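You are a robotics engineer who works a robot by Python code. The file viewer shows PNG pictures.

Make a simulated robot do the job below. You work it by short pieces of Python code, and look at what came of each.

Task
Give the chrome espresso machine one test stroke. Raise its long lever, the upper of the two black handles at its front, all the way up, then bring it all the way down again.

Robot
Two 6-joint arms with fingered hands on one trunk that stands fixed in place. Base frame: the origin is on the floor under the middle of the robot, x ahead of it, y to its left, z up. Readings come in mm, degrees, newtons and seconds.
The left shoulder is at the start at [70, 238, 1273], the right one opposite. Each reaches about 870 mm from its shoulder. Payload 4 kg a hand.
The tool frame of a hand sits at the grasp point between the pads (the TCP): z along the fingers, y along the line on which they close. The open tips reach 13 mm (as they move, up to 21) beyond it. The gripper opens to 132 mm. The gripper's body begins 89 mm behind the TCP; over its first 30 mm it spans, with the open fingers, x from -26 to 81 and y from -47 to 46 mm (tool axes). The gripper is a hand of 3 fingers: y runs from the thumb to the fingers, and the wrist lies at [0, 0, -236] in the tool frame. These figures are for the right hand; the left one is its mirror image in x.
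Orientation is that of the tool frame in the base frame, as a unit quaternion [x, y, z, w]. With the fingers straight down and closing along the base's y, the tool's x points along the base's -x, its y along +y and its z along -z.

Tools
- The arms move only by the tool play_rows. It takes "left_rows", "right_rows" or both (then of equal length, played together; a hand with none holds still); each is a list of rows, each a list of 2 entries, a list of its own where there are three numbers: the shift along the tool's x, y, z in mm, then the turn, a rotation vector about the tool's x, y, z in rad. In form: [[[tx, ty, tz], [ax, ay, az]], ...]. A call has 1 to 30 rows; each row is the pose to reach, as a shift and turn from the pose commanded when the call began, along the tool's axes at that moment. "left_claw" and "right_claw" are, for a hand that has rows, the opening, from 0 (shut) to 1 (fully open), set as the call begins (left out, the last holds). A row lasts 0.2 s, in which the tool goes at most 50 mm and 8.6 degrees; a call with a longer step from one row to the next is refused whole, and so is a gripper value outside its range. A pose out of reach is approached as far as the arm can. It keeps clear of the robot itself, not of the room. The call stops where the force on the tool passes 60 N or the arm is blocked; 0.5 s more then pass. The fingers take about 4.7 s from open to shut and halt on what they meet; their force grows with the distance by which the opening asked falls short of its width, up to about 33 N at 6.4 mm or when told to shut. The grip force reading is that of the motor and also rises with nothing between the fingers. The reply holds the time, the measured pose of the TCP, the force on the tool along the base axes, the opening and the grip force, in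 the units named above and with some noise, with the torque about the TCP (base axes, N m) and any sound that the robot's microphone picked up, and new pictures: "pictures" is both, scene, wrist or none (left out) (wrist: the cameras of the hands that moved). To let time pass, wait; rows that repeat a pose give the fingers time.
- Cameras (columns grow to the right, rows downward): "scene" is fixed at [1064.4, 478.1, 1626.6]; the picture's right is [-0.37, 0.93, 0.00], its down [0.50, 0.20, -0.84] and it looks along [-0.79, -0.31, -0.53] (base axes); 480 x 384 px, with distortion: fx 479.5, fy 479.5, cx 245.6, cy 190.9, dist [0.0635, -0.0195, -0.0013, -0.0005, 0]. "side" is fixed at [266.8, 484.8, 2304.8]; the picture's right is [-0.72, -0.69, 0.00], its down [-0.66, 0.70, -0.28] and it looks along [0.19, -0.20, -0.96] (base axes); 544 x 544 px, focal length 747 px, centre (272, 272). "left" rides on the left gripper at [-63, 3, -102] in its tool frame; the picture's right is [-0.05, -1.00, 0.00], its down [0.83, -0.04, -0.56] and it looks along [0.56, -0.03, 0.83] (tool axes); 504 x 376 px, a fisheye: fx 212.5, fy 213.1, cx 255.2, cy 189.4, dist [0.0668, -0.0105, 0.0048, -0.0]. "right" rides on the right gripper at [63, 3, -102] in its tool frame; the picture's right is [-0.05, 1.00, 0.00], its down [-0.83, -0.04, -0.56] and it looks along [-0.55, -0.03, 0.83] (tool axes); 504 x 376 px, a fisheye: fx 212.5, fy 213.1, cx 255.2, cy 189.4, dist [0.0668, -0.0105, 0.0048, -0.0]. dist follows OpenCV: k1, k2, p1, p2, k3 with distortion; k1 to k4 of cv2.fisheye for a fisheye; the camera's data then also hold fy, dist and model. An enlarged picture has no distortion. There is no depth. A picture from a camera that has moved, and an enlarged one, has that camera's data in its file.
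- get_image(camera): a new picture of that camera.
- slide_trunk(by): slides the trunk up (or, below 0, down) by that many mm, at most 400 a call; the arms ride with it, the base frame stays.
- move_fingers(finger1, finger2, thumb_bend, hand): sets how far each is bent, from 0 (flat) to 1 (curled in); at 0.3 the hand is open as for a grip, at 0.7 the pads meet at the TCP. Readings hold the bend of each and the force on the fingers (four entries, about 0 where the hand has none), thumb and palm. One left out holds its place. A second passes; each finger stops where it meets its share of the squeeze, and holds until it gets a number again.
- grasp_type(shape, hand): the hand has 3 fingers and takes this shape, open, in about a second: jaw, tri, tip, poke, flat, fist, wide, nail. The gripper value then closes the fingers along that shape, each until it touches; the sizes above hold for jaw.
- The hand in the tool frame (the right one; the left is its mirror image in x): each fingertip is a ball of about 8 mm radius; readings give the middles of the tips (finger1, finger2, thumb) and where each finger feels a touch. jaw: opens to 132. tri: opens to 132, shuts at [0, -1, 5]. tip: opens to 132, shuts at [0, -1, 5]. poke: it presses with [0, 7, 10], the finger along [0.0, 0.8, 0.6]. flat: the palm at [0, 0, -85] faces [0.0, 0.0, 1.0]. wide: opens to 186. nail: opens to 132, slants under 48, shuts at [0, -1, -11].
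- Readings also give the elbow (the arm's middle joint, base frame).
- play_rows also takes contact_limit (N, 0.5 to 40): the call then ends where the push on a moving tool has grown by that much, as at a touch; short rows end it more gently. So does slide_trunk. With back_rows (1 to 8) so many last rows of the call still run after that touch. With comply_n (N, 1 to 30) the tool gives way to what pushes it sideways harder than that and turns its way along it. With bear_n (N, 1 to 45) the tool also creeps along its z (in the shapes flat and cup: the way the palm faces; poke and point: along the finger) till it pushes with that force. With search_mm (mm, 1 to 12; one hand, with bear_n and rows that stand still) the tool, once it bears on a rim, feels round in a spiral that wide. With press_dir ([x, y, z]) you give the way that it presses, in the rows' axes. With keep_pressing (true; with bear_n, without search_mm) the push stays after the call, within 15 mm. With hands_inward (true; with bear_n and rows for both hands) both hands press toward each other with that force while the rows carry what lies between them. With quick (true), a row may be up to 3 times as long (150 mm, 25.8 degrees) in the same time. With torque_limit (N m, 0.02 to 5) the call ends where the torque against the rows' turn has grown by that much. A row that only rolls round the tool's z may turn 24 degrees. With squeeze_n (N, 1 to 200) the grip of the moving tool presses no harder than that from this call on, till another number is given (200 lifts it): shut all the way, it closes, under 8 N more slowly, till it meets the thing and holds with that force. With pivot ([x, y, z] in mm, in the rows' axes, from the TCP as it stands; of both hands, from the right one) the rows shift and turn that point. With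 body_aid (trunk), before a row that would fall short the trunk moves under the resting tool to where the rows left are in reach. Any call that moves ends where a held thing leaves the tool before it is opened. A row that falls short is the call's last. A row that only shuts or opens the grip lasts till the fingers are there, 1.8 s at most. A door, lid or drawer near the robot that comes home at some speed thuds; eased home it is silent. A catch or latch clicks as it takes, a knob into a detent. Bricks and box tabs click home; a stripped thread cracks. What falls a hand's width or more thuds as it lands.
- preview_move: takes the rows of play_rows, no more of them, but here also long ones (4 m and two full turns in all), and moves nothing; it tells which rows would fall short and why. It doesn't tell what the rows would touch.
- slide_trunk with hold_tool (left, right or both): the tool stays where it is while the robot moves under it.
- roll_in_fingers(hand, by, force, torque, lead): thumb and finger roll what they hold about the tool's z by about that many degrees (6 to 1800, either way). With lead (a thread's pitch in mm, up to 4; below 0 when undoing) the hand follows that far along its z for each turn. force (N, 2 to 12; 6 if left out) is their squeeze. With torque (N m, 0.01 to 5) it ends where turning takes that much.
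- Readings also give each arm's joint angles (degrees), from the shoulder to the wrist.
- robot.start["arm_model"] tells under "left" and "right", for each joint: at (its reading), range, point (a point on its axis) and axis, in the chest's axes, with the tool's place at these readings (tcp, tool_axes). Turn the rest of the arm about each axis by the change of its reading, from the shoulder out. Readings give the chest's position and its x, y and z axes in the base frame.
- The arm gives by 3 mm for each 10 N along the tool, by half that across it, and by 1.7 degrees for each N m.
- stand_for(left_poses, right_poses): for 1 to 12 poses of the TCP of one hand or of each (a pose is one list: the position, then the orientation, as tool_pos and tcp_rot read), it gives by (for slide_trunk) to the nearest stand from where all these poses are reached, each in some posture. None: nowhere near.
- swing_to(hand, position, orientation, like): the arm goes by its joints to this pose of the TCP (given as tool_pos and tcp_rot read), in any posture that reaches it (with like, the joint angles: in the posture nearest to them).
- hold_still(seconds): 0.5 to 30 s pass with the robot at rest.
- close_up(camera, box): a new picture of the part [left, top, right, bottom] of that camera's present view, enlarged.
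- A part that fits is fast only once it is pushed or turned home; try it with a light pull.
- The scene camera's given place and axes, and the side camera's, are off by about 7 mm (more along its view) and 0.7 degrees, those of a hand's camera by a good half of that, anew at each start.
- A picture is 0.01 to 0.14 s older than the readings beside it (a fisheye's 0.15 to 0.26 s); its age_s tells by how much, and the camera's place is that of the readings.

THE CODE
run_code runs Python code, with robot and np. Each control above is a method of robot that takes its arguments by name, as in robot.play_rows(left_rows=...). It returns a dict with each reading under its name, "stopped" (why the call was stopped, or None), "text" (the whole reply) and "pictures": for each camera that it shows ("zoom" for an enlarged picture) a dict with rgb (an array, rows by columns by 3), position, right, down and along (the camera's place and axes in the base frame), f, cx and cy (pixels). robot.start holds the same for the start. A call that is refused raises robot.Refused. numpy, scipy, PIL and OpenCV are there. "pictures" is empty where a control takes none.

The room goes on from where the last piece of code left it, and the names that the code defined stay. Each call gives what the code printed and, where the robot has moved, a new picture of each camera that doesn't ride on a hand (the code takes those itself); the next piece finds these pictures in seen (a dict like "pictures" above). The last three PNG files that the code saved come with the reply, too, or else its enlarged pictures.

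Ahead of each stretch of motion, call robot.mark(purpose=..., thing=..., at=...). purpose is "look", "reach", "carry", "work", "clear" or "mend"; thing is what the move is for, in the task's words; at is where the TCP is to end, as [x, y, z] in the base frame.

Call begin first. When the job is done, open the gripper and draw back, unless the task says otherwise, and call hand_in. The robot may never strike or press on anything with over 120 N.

Request:
begin()

```text
The code runs in /workdir/runs/start0.
t: 0.0
left_tool_pos: [345.8, 382.7, 1266.9]
left_tcp_rot: [0.0, 1.0, -0.001, 0.0]
left_ft_force: [-0.6, 0.3, -1.0]
left_torque: [0.04, -0.02, 0.0]
left_grip_width: 131.7
left_finger_force: 0.1
left_shape: jaw
left_bend: [0.3, 0.3, 0.3]
left_finger forces: [0.0, 0.0, 0.1, 0.1, 0.0, 0.1]
left_fingertips: [[-12.6, 74.0, 4.3], [12.5, 73.8, 4.4], [-0.4, -75.2, 4.4]]
left_joint angles: [15.7, 136.0, 0.0, 116.5, -42.1, 86.1, -71.9]
left_elbow: [39.7, 460.7, 1500.9]
right_tool_pos: [622.1, 13.2, 1245.7]
right_tcp_rot: [0.0, 1.0, -0.001, -0.001]
right_ft_force: [-1.1, -0.5, -0.6]
right_torque: [0.01, -0.04, 0.01]
right_grip_width: 131.9
right_finger_force: 0.0
right_shape: jaw
right_bend: [0.3, 0.3, 0.3]
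right_finger forces: [0.1, 0.0, 0.0, 0.1, 0.0, 0.0]
right_fingertips: [[11.3, 73.7, 4.3], [-12.0, 74.5, 5.9], [-0.2, -74.2, 4.3]]
right_joint angles: [104.7, -23.1, 0.0, 11.7, 6.3, -115.1, -64.9]
right_elbow: [346.7, -112.3, 1376.8]
trunk travel left (down, up): [-719.0, 221.0]
chest position: [3.0, 2.3, 1274.8]
chest axes: [[1.0, 0.0, -0.0024], [0.0, 1.0, -0.0014], [0.0024, 0.0014, 1.0]]
at 0 s; pictures: scene, side
```

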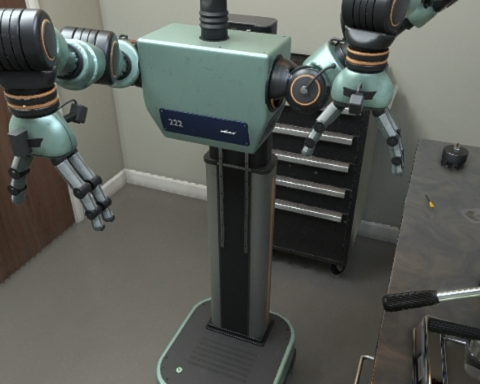

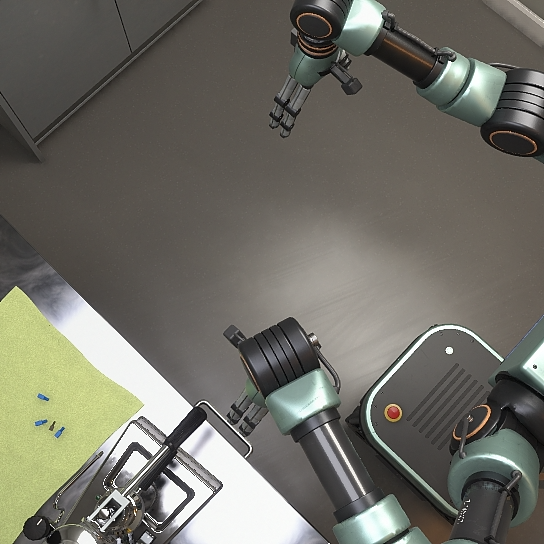

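```python
from PIL import Image
import json
print(robot.start.keys())
print(json.dumps(robot.start['arm_model'],default=str))
for k,v in robot.start['pictures'].items(): print(k,{a:b for a,b in v.items() if a!='rgb'})
def sv(p,n,s=1):
    im=Image.fromarray(np.asarray(p['rgb']).astype(np.uint8))
    if s!=1: im=im.resize((int(im.width*s),int(im.height*s)),Image.LANCZOS)
    im.save(n)
r=robot.get_image(camera='left'); L0=r['pictures']['left']; print({a:b for a,b in L0.items() if a!='rgb'})
sv(L0,'l0.png',2)
r=robot.close_up(camera='scene',box=[340,244,480,384]); Z1=r['pictures']['zoom']; sv(Z1,'z1.png'); print({a:b for a,b in Z1.items() if a!='rgb'},Z1['rgb'].shape)
r=robot.close_up(camera='side',box=[0,304,240,544]); Z2=r['pictures']['zoom']; sv(Z2,'z2.png'); print({a:b for a,b in Z2.items() if a!='rgb'},Z2['rgb'].shape)
```

```text
dict_keys(['stopped', 'text', 't', 'left_tool_pos', 'left_tcp_rot', 'left_ft_force', 'left_torque', 'left_grip_width', 'left_finger_force', 'left_shape', 'left_bend', 'left_finger forces', 'left_fingertips', 'left_joint angles', 'left_elbow', 'right_tool_pos', 'right_tcp_rot', 'right_ft_force', 'right_torque', 'right_grip_width', 'right_finger_force', 'right_shape', 'right_bend', 'right_finger forces', 'right_fingertips', 'right_joint angles', 'right_elbow', 'trunk travel left (down, up)', 'chest position', 'chest axes', 'pictures', 'arm_model'])
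{"left": {"at": [15.75, 136.02, 0.0, 116.5, -42.08, 86.12, -71.91], "range": [[-66.0, 170.0], [-23.0, 147.0], [0.0, 0.0], [2.0, 144.0], [-164.0, 164.0], [-115.0, 115.0], [-172.0, 172.0]], "point": [[66.9, 166.0, 0.8], [66.9, 235.8, 0.9], [48.0, 302.5, 67.6], [32.5, 458.1, 231.3], [135.9, 445.4, 247.0], [339.4, 378.9, 233.3], [339.6, 379.0, 178.3]], "axis": [[0.0, -1.0, -0.0014], [0.9618, -0.0004, 0.2738], [0.0, 0.0, 0.0], [0.1901, 0.7206, -0.6668], [-0.9487, 0.3097, 0.0642], [0.3105, 0.9506, 0.0026], [-0.0041, -0.0014, 1.0]], "slides": [false, false, false, false, false, false, false], "tcp": [340.3, 379.3, -3.1], "tool_axes": [[-1.0, 0.0001, -0.0041], [0.0001, 1.0, 0.0014], [0.0041, 0.0014, -1.0]]}, "right": {"at": [104.73, -23.05, 0.0, 11.66, 6.29, -115.06, -64.94], "range": [[-66.0, 170.0], [-23.0, 147.0], [0.0, 0.0], [2.0, 144.0], [-164.0, 164.0], [-115.0, 115.0], [-172.0, 172.0]], "point": [[66.9, -169.7, 0.4], [66.9, -239.5, 0.3], [152.4, -201.9, 23.0], [344.3, -114.1, 105.0], [439.9, -73.1, 121.3], [615.6, 9.0, 212.9], [615.8, 9.1, 157.9]], "axis": [[0.0, -1.0, -0.0014], [0.2566, 0.0014, -0.9665], [0.0, 0.0, 0.0], [0.3785, -0.9203, 0.0992], [0.8191, 0.3829, 0.4271], [0.4234, -0.9059, 0.0], [0.0036, 0.0016, -1.0]], "slides": [false, false, false, false, false, false, false], "tcp": [616.4, 9.4, -23.4], "tool_axes": [[-1.0, 0.0001, -0.0036], [0.0001, 1.0, 0.0016], [0.0036, 0.0016, -1.0]]}}
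scene {'position': array([1064.4,  478.1, 1626.6]), 'right': array([-0.3661,  0.9306,  0.    ]), 'down': array([ 0.4978,  0.1958, -0.8449]), 'along': array([-0.7863, -0.3093, -0.5349]), 'f': 479.5, 'cx': 245.6, 'cy': 190.9, 'fy': 479.5, 'dist': array([ 0.0635, -0.0195, -0.0013, -0.0005,  0.    ]), 'model': 'radial', 'age_s': 0.072}
right {'position': array([ 557.7,   16.3, 1348.2]), 'right': array([ 0.0535,  0.9985, -0.0028]), 'down': array([ 0.8312, -0.0429,  0.5543]), 'along': array([ 0.5534, -0.0319, -0.8323]), 'f': 212.5, 'cx': 255.2, 'cy': 189.4, 'fy': 213.1, 'dist': array([ 0.0668, -0.0105,  0.0048, -0.    ]), 'model': 'fisheye', 'age_s': 0.191}
left {'position': array([ 410.5,  386.1, 1368.7]), 'right': array([ 5.190e-02, -9.987e-01,  8.000e-04]), 'down': array([-0.8299, -0.0427,  0.5563]), 'along': array([-0.5554, -0.0296, -0.8311]), 'f': 212.5, 'cx': 255.2, 'cy': 189.4, 'fy': 213.1, 'dist': array([ 0.0668, -0.0105,  0.0048, -0.    ]), 'model': 'fisheye', 'age_s': 0.245}
side {'position': array([ 266.8,  484.8, 2304.8]), 'right': array([-0.7249, -0.6889,  0.    ]), 'down': array([-0.6623,  0.6969, -0.2751]), 'along': array([ 0.1895, -0.1994, -0.9614]), 'f': 747.3, 'cx': 272.0, 'cy': 272.0, 'age_s': 0.083}
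{'position': array([ 410.5,  386.1, 1368.7]), 'right': array([ 5.190e-02, -9.987e-01,  8.000e-04]), 'down': array([-0.8299, -0.0427,  0.5563]), 'along': array([-0.5554, -0.0296, -0.8311]), 'f': 212.5, 'cx': 255.2, 'cy': 189.4, 'fy': 213.1, 'dist': array([ 0.0668, -0.0105,  0.0048, -0.    ]), 'model': 'fisheye', 'age_s': 0.245}
{'position': array([1064.4,  478.1, 1626.6]), 'right': array([-0.3661,  0.9306,  0.    ]), 'down': array([ 0.4978,  0.1958, -0.8449]), 'along': array([-0.7863, -0.3093, -0.5349]), 'f': 1327.4, 'cx': -192.2, 'cy': -145.5, 'age_s': 0.072} (384, 480, 3)
{'position': array([ 266.8,  484.8, 2304.8]), 'right': array([-0.7249, -0.6889,  0.    ]), 'down': array([-0.6623,  0.6969, -0.2751]), 'along': array([ 0.1895, -0.1994, -0.9614]), 'f': 1693.9, 'cx': 616.5, 'cy': -72.5, 'age_s': 0.083} (544, 544, 3)
at 0 s; pictures: l0.png, z1.png, z2.png
```

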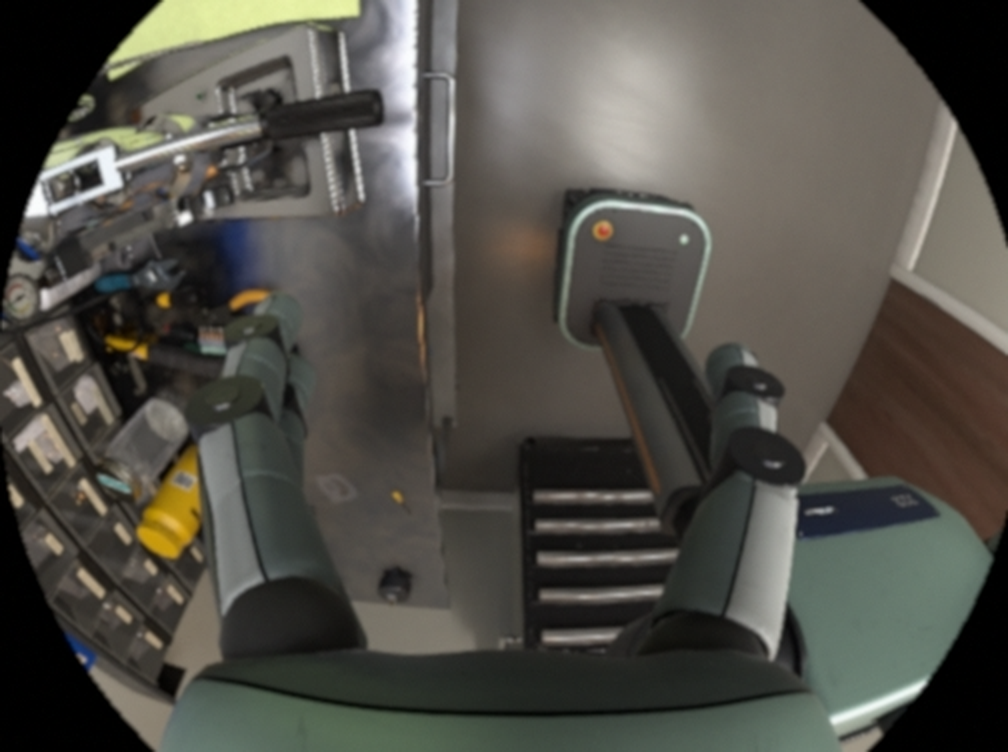

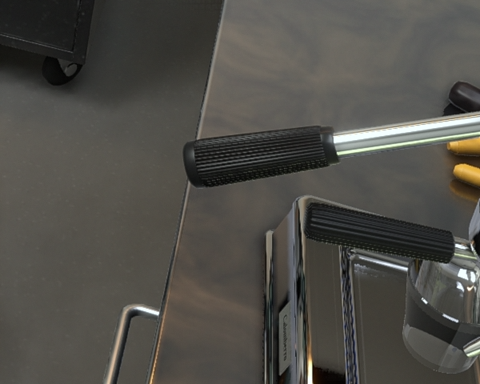

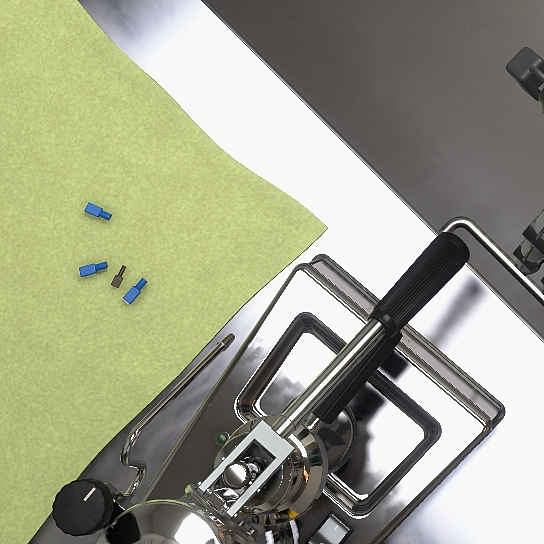

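```python
r=robot.close_up(camera='side',box=[60,454,150,544]); Z3=r['pictures']['zoom']; sv(Z3,'z3.png',2)
r=robot.close_up(camera='left',box=[0,20,110,130]); Z4=r['pictures']['zoom']; sv(Z4,'z4.png',2); print({a:b for a,b in Z4.items() if a!='rgb'},Z4['rgb'].shape)
r=robot.close_up(camera='left',box=[90,0,210,110]); Z5=r['pictures']['zoom']; sv(Z5,'z5.png',2); print({a:b for a,b in Z5.items() if a!='rgb'},Z5['rgb'].shape)
```

```text
{'position': array([ 410.5,  386.1, 1368.7]), 'right': array([ 5.190e-02, -9.987e-01,  8.000e-04]), 'down': array([-0.8299, -0.0427,  0.5563]), 'along': array([-0.5554, -0.0296, -0.8311]), 'f': 277.5, 'cx': 594.9, 'cy': 594.9, 'age_s': 0.245} (504, 504, 3)
{'position': array([ 410.5,  386.1, 1368.7]), 'right': array([ 5.190e-02, -9.987e-01,  8.000e-04]), 'down': array([-0.8299, -0.0427,  0.5563]), 'along': array([-0.5554, -0.0296, -0.8311]), 'f': 464.4, 'cx': 603.7, 'cy': 685.8, 'age_s': 0.245} (504, 504, 3)
at 0 s; pictures: z3.png, z4.png, z5.png
```

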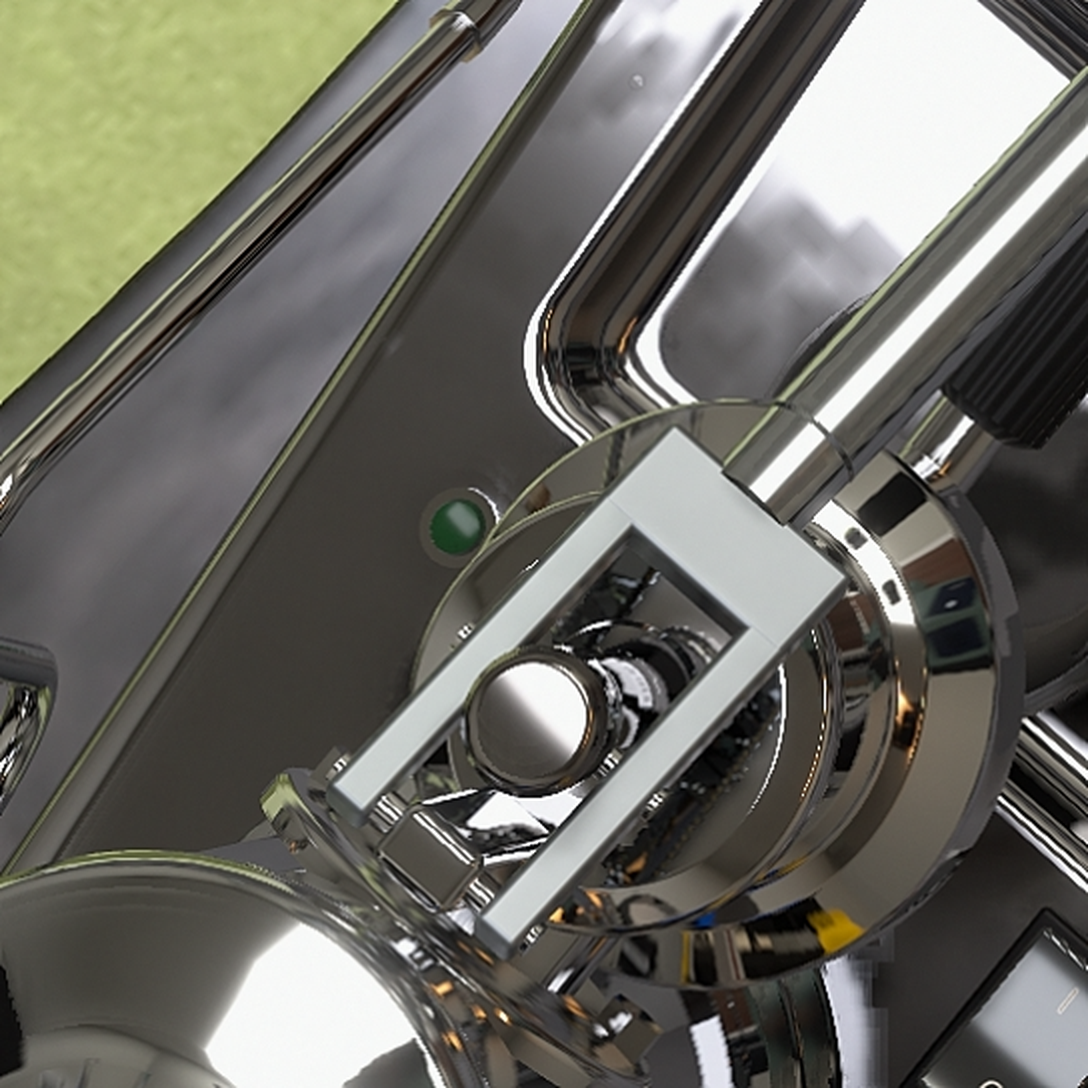

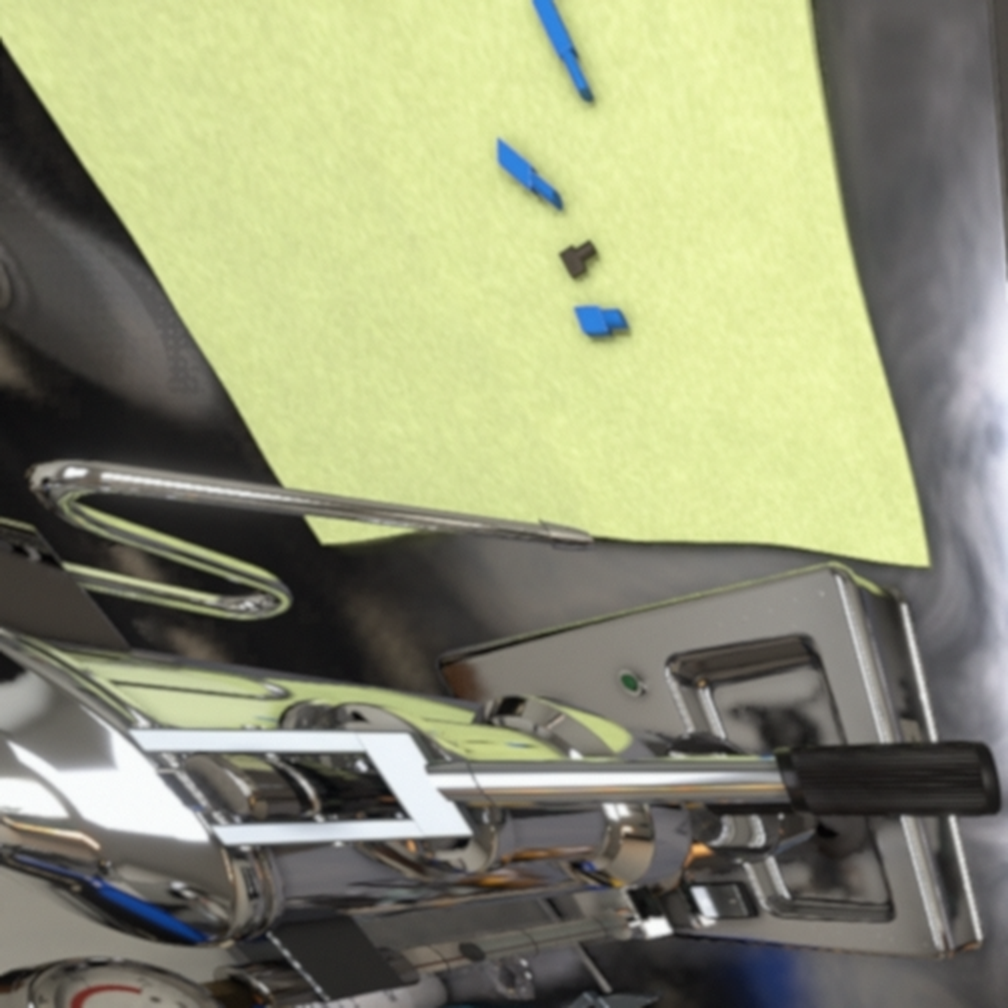

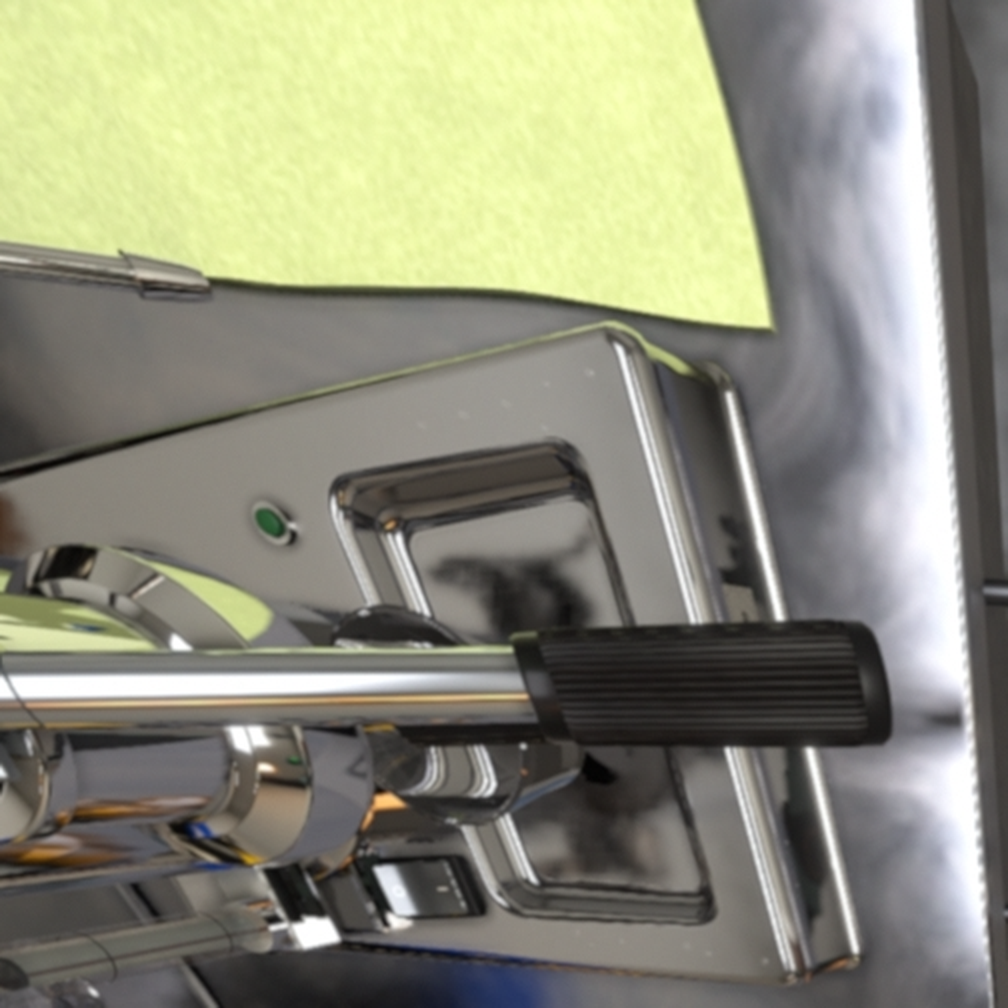

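```python
np.set_printoptions(precision=1,suppress=True)
def ray(p,u,v,s=1):
    u=u/s;v=v/s
    d=np.array(p['along'])+np.array(p['right'])*(u-p['cx'])/p['f']+np.array(p['down'])*(v-p['cy'])/p.get('fy',p['f'])
    return np.array(p['position'],float),d/np.linalg.norm(d)
def tri(*rs):
    A=np.zeros((3,3));b=np.zeros(3)
    for o,d in rs:
        M=np.eye(3)-np.outer(d,d);A+=M;b+=M@o
    x=np.linalg.solve(A,b)
    return x,[round(float(np.linalg.norm(np.cross(x-o,d))),1) for o,d in rs]
P={}
P['tip']=[ray(Z1,186,164),ray(Z2,459,241),ray(Z5,885,682,2)]
P['junc']=[ray(Z1,335,145),ray(Z2,379,324),ray(Z5,525,685,2)]
P['tip_ls']=P['tip'][1:];P['junc_ls']=P['junc'][1:]
P['tip_ss']=P['tip'][:2];P['junc_ss']=P['junc'][:2]
P['fA']=[ray(Z3,677,427,2),ray(Z4,413,735,2)]
P['fB']=[ray(Z3,845,573,2),ray(Z4,472,835,2)]
P['rA']=[ray(Z3,331,783,2),ray(Z4,130,731,2)]
P['rB']=[ray(Z3,512,946,2),ray(Z4,226,845,2)]
P['lamp']=[ray(Z3,457,526,2),ray(Z5,269,521,2)]
P['cloth']=[ray(Z2,328,228),ray(Z5,774,330,2)]
P['brown']=[ray(Z2,118,281),ray(Z4,574,262,2)]
P['pf_tip']=[ray(Z1,308,220),ray(Z2,392,333)]
P['pf_j']=[ray(Z1,452,247),ray(Z2,322,418)]
for k,v in P.items(): print(k,*tri(*v))
r=robot.get_image(camera='right'); R0=r['pictures']['right']; sv(R0,'r0.png',2)
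```

```text
tip [ 429.6  479.1 1029. ] [1.7, 6.8, 7.8]
junc [ 423.8  559.2 1070.1] [3.1, 7.0, 9.1]
tip_ls [ 426.6  475.1 1058.5] [5.8, 5.8]
junc_ls [ 421.7  554.9 1086.9] [6.8, 6.8]
tip_ss [ 435.6  478.1 1032.5] [1.3, 1.3]
junc_ss [ 430.4  557.4 1071.9] [0.1, 0.1]
fA [ 427.2  650.1 1128.2] [7.0, 7.0]
fB [ 398.9  646.5 1131.1] [7.1, 7.1]
rA [ 423.   703.3 1156. ] [7.4, 7.4]
rB [ 393.8  700.2 1156.8] [7.0, 7.0]
lamp [465.5 706.9 948. ] [7.3, 7.3]
cloth [532.9 544.  892. ] [7.3, 7.3]
brown [625.3 692.6 896.7] [7.4, 7.4]
pf_tip [ 427.3  557.2 1005.5] [1.9, 1.9]
pf_j [ 420.8  636.4 1008.3] [0.5, 0.5]
at 0 s; pictures: r0.png
```

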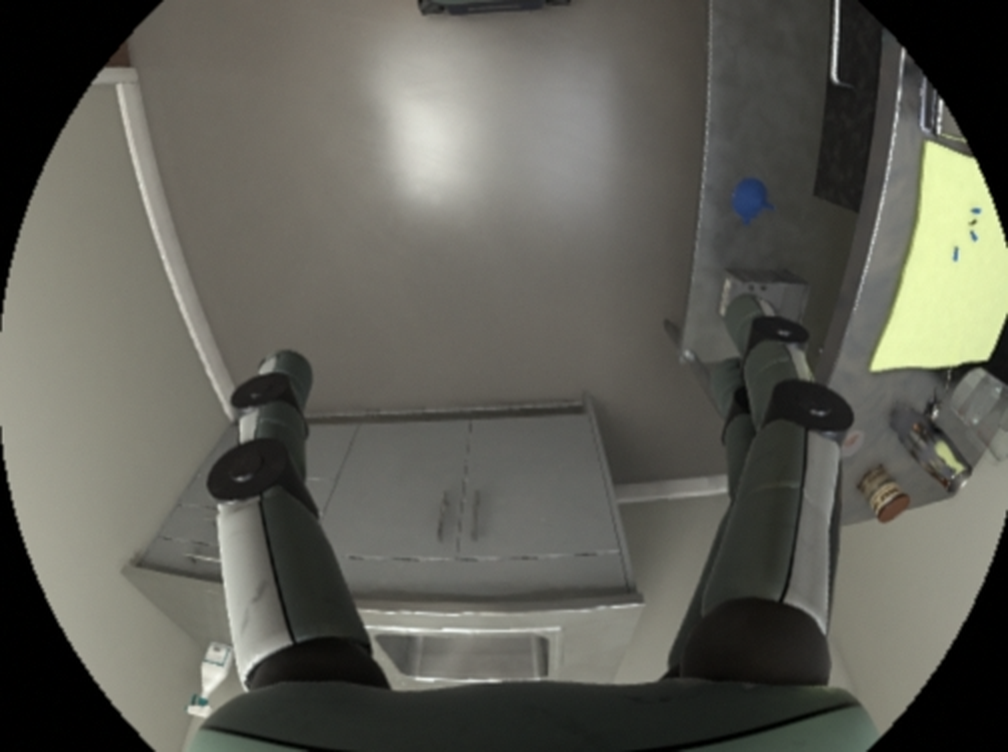

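```python
def zoom(cam,box):
    return robot.close_up(camera=cam,box=box)['pictures']['zoom']
def proj(p,X):
    d=np.array(X)-p['position'];z=d@p['along']
    return np.array([p['cx']+p['f']*(d@p['right'])/z,p['cy']+p.get('fy',p['f'])*(d@p['down'])/z])
from scipy.spatial.transform import Rotation as Rot
from PIL import ImageDraw
S=robot.start
tips={h:[np.array(S[h+'_tool_pos'])+Rot.from_quat(S[h+'_tcp_rot']).apply(t) for t in S[h+'_fingertips']] for h in ['left','right']}
print(tips)
A1=zoom('side',[200,360,290,450]);A2=zoom('side',[245,60,335,150])
B1=zoom('scene',[290,90,415,190]);B2=zoom('scene',[0,140,125,240])
def mk(p,pts,s=1):
    im=Image.fromarray(p['rgb'].astype(np.uint8)); im=im.resize((int(im.width*s),int(im.height*s)),Image.LANCZOS);d=ImageDraw.Draw(im)
    for X in pts:
        u,v=proj(p,X)*s; rr=8*p['f']*s/((np.array(X)-p['position'])@p['along'])
        d.ellipse([u-rr,v-rr,u+rr,v+rr],outline='red')
    return im
def cat(ims,n):
    W=sum(i.width for i in ims);H=max(i.height for i in ims);o=Image.new('RGB',(W,H));x=0
    for i in ims:o.paste(i,(x,0));x+=i.width
    o.save(n)
cat([mk(A1,tips['left'],1.5),mk(A2,tips['right'],1.5)],'a.png')
cat([mk(B1,tips['left'],1.5),mk(B2,tips['right'],1.5)],'b.png')
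for p,h in [(A1,'left'),(A2,'right'),(B1,'left'),(B2,'right')]: print([proj(p,X)*1.5 for X in tips[h]])
```

```text
{'left': [array([ 358.4,  456.7, 1262.5]), array([ 333.3,  456.5, 1262.4]), array([ 346.2,  307.5, 1262.7])], 'right': [array([ 610.8,   86.9, 1241.3]), array([ 634.1,   87.7, 1239.6]), array([ 622.3,  -61. , 1241.5])]}
[array([341.9, 567.1]), array([462.2, 682.9]), array([1068.7,  -86.1])]
[array([388.6, 688. ]), array([287.1, 610.8]), array([913.7,  94.1])]
[array([619.3, 404.9]), array([629.1, 364.9]), array([101.2, 296. ])]
[array([601.4, 386.5]), array([547.6, 443.7]), array([ 95.8, 291.3])]
at 0 s; pictures: a.png, b.png
```

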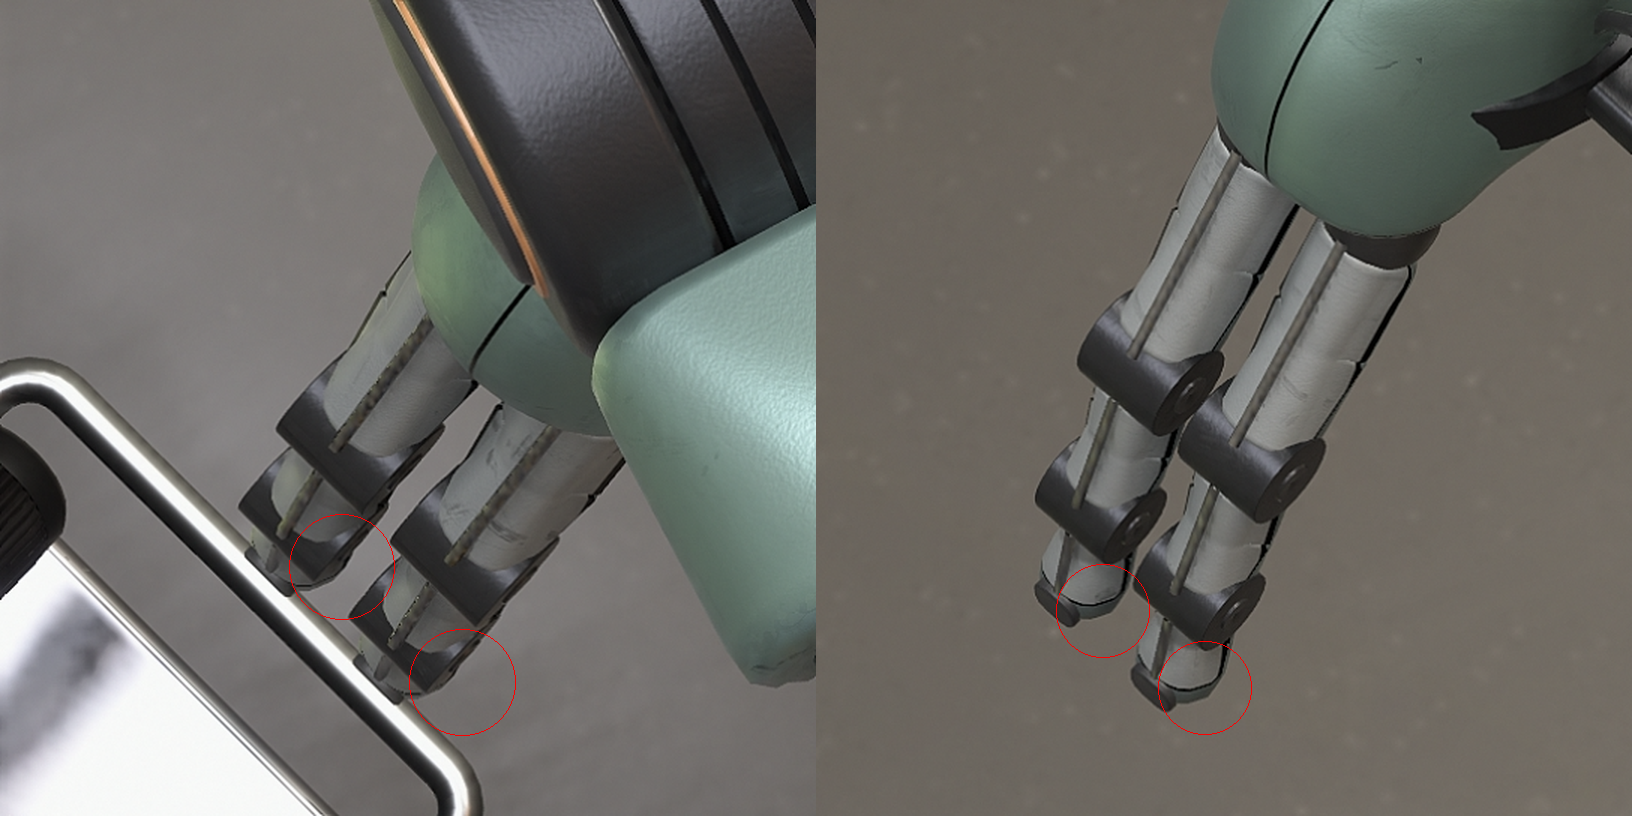

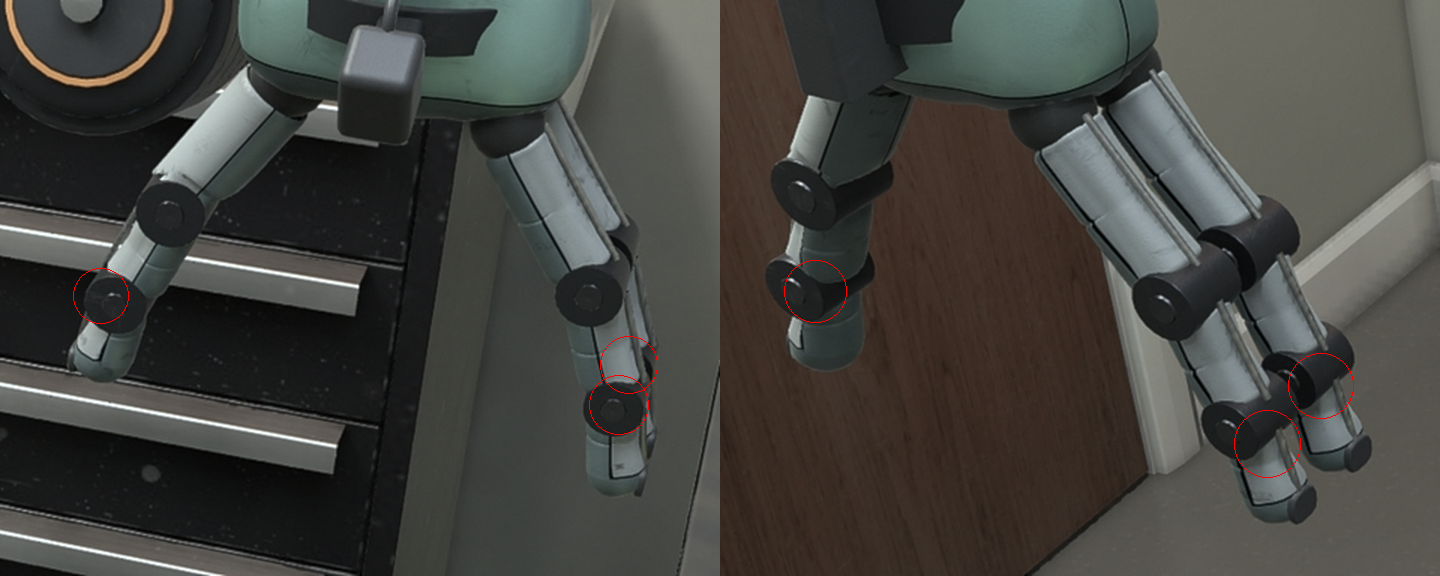

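```python
C1=zoom('side',[375,335,465,425]);C2=zoom('left',[285,85,365,165]);C3=zoom('scene',[140,320,220,384])
cat([mk(C1,[]),mk(C2,[]),mk(C3,[])],'a.png')
D1=zoom('scene',[380,135,480,215]);D2=zoom('left',[165,235,245,315])
cat([mk(D1,[],1.5),mk(D2,[],1.5)],'b.png')
E1=zoom('left',[100,130,180,210]);E2=zoom('left',[330,150,410,230])
cat([mk(E1,tips['left'],1.5),mk(E2,tips['left'],1.5)],'c.png')
for p in [E1,E2]: print([proj(p,X)*1.5 for X in tips['left']])
```

```text
[array([357.5, 299.4]), array([447. , 563.2]), array([2175.5,  514.9])]
[array([-1513.8,   124.5]), array([-1422.1,   394.9]), array([349.6, 345.3])]
at 0 s; pictures: a.png, b.png, c.png
```

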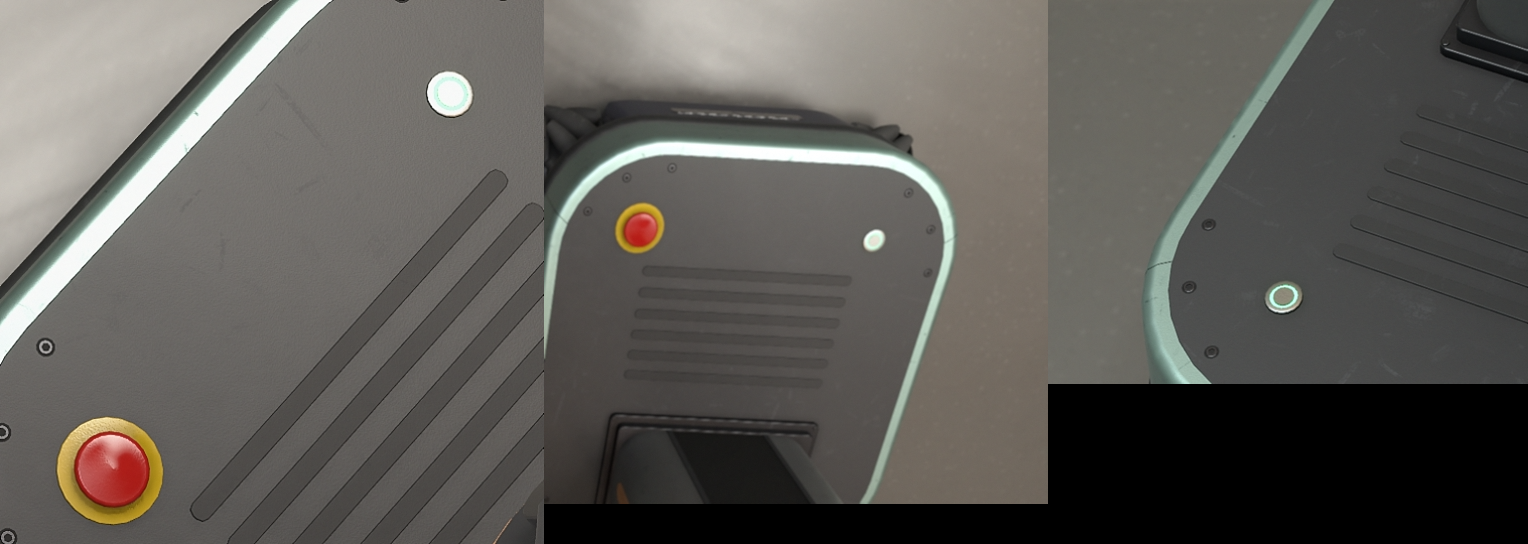

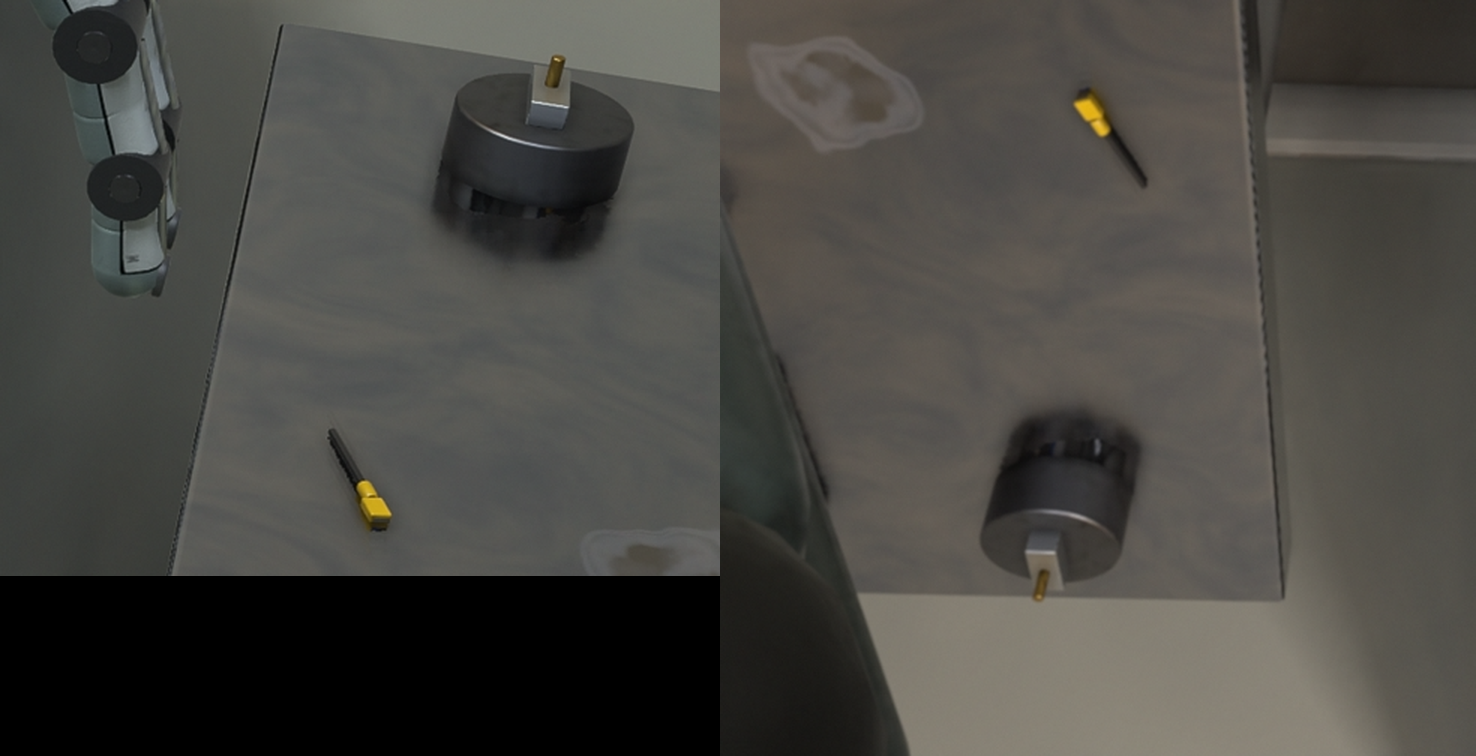

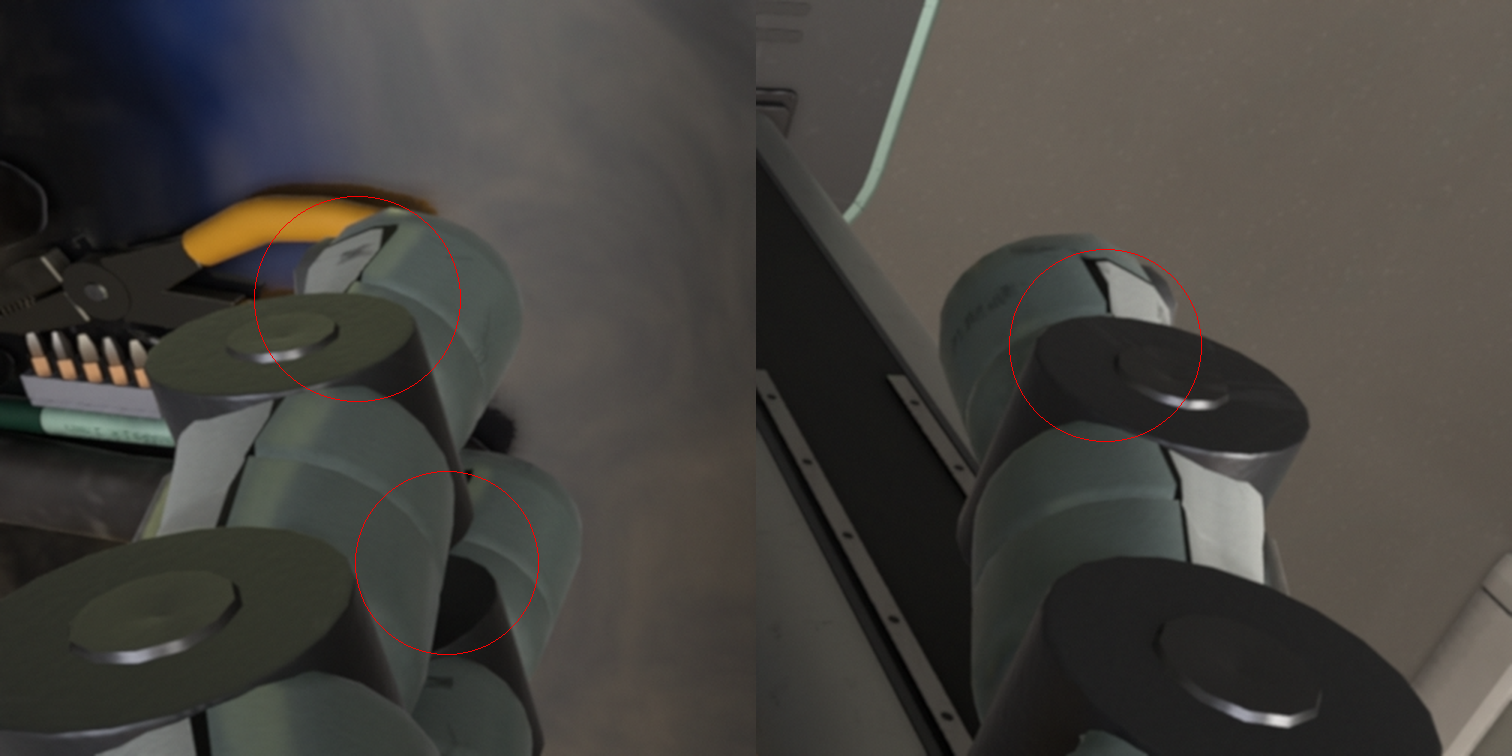

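```python
from scipy.optimize import least_squares
OBS=[] # name, cam, pic, u,v,s, sigma(deg)
def ob(n,c,p,u,v,s=1,sg=0.06): OBS.append((n,c,p,u/s,v/s,sg))
ob('tip','scene',Z1,186,164,1,.12);ob('tip','side',Z2,459,241,1,.12);ob('tip','left',Z5,885,682,2,.4)
ob('junc','scene',Z1,335,145,1,.1);ob('junc','side',Z2,379,324,1,.1);ob('junc','left',Z5,525,685,2,.3)
for n,a,b in [('fA',(677,427),(413,735)),('fB',(845,573),(472,835)),('rA',(331,783),(130,731)),('rB',(512,946),(226,845))]:
    ob(n,'side',Z3,*a,2,.03);ob(n,'left',Z4,*b,2,.1)
ob('lamp','side',Z3,457,526,2,.03);ob('lamp','left',Z5,269,521,2,.1)
ob('cloth','side',Z2,328,228,1,.04);ob('cloth','left',Z5,774,330,2,.1)
ob('brown','side',Z2,118,281,1,.05);ob('brown','left',Z4,574,262,2,.15)
ob('pft','scene',Z1,308,220,1,.15);ob('pft','side',Z2,392,333,1,.15)
ob('pfj','scene',Z1,452,247,1,.15);ob('pfj','side',Z2,322,418,1,.15)
ob('pw','side',C1,450,94,1,.03);ob('pw','left',C2,874-544,240,1,.06);ob('pw','scene',C3,1283-1048,297,1,.03)
ob('red','side',C1,110,470,1,.03);ob('red','left',C2,640-544,228,1,.08)
ob('pin','scene',D1,558,59,1.5,.03);ob('pin','left',D2,1038-720,597,1.5,.08)
ob('corner','scene',D1,282,25,1.5,.05);ob('corner','left',D2,1282-720,599,1.5,.1)
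ob('yel','scene',D1,376,507,1.5,.05);ob('yel','left',D2,1089-720,108,1.5,.1)
KN={'l1':tips['left'][0],'l2':tips['left'][1],'lt':tips['left'][2],'r1':tips['right'][0],'r2':tips['right'][1],'rt':tips['right'][2]}
ob('l1','side',A1,303,545,1.5,.12);ob('l2','side',A1,415,652,1.5,.12);ob('r1','side',A2,366,662,1.5,.12);ob('r2','side',A2,266,577,1.5,.12)
ob('l1','scene',B1,615,468,1.5,.12);ob('lt','scene',B1,101,354,1.5,.12)
ob('r1','scene',B2,614,442,1.5,.15);ob('r2','scene',B2,556,492,1.5,.15);ob('rt','scene',B2,102,341,1.5,.15)
ob('l1','left',E1,405,315,1.5,.9);ob('lt','left',E2,1055-756,335,1.5,.9)
def BA():
    names=sorted({o[0] for o in OBS if o[0] not in KN})
    X0=[tri(*[ray(o[2],o[3],o[4]) for o in OBS if o[0]==n])[0] for n in names]
    cams=['scene','side','left']
    def res(x):
        out=[]
        for i,c in enumerate(cams):
            k=.6 if c=='left' else 1
            out+=list(x[6*i:6*i+3]/(np.array([5,5,8])*k))+list(x[6*i+3:6*i+6]/(0.5*k))
        for n,c,p,u,v,sg in OBS:
            X=KN[n] if n in KN else x[18+3*names.index(n):21+3*names.index(n)]
            i=cams.index(c);q=corr(p,x[6*i:6*i+6]);o,d=ray(q,u,v);e=(X-o)/np.linalg.norm(X-o)
            out+=list(np.degrees(e-d)/sg)
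        return np.array(out)
    s=least_squares(res,np.r_[np.zeros(18),np.ravel(X0)])
    cov=np.linalg.inv(s.jac.T@s.jac);sd=np.sqrt(np.diag(cov))
    print('cost',s.cost);CC={c:s.x[6*i:6*i+6] for i,c in enumerate(cams)};print({c:np.round(v,2).tolist() for c,v in CC.items()})
    PT={n:s.x[18+3*i:21+3*i] for i,n in enumerate(names)}
    for i,n in enumerate(names):print(n,PT[n],sd[18+3*i:21+3*i])
    rr=np.linalg.norm(s.fun[18:].reshape(-1,3),axis=1)
    print([(o[0],o[1],round(float(a),1)) for o,a in zip(OBS,rr) if a>1.5])
    return CC,PT
def corr(p,c):
    M=np.array([p['right'],p['down'],p['along']]).T;M2=M@Rot.from_rotvec(np.radians(c[3:])).as_matrix()
    q=dict(p);q['position']=p['position']+M@c[:3];q['right'],q['down'],q['along']=M2.T;return q
CC,PT=BA()
for a,b in [(PT['junc'],PT['tip']),((PT['rA']+PT['rB'])/2,(PT['fA']+PT['fB'])/2),((PT['rA']+PT['rB'])/2,PT['tip'])]:
    d=b-a;print(d,np.linalg.norm(d),np.degrees(np.arctan2(d[0],-d[1])),np.degrees(np.arcsin(d[2]/np.linalg.norm(d))))
```

```text
cost 7.3660496113882665
{'scene': [-2.57, -9.31, -4.35, 0.41, 0.14, -0.37], 'side': [1.64, 1.09, 0.4, -0.19, 0.19, -0.38], 'left': [0.11, -0.25, -7.3, -0.23, 0.18, 0.22]}
brown [618.6 688.7 905. ] [2.7 2.9 6.4]
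cloth [528.1 542.1 897.4] [2.3 2.1 7.3]
corner [-567.7  480.4  910.5] [49.2  4.2 22.3]
fA [ 424.   649.5 1130.4] [1.5 1.9 3. ]
fB [ 395.8  646.6 1132.5] [1.5 1.8 3. ]
junc [ 418.9  556.4 1083.3] [1.9 1.6 2.8]
lamp [461.6 706.3 948.3] [2.  2.4 4.6]
pfj [ 409.2  635.2 1019.8] [3.5 2.5 4.8]
pft [ 415.9  555.3 1016.6] [3.4 2.3 4.7]
pin [-463.2  595.9  961.5] [25.9  5.2 11.9]
pw [ 147.9 -118.6  254.5] [4.  4.1 8.3]
rA [ 419.8  702.4 1158.7] [1.6 2.1 2.9]
rB [ 390.7  699.9 1158.9] [1.6 2.  2.9]
red [148.  117.4 254.9] [ 4.3  4.4 16.2]
tip [ 424.9  477.2 1043.7] [2.1 1.7 3.3]
yel [-147.5  549.   907.7] [11.3  3.1  8. ]
[]
[  5.9 -79.2 -39.5] 88.74317379207609 4.28284569570881 -26.462269032445267
[  4.7 -53.1 -27.3] 59.89870552979516 5.006259389638555 -27.163408054086226
[  19.6 -224.  -115.1] 252.59575124759144 5.004531119175821 -27.10419891992863
at 0 s; pictures: none, as the robot has not moved
```

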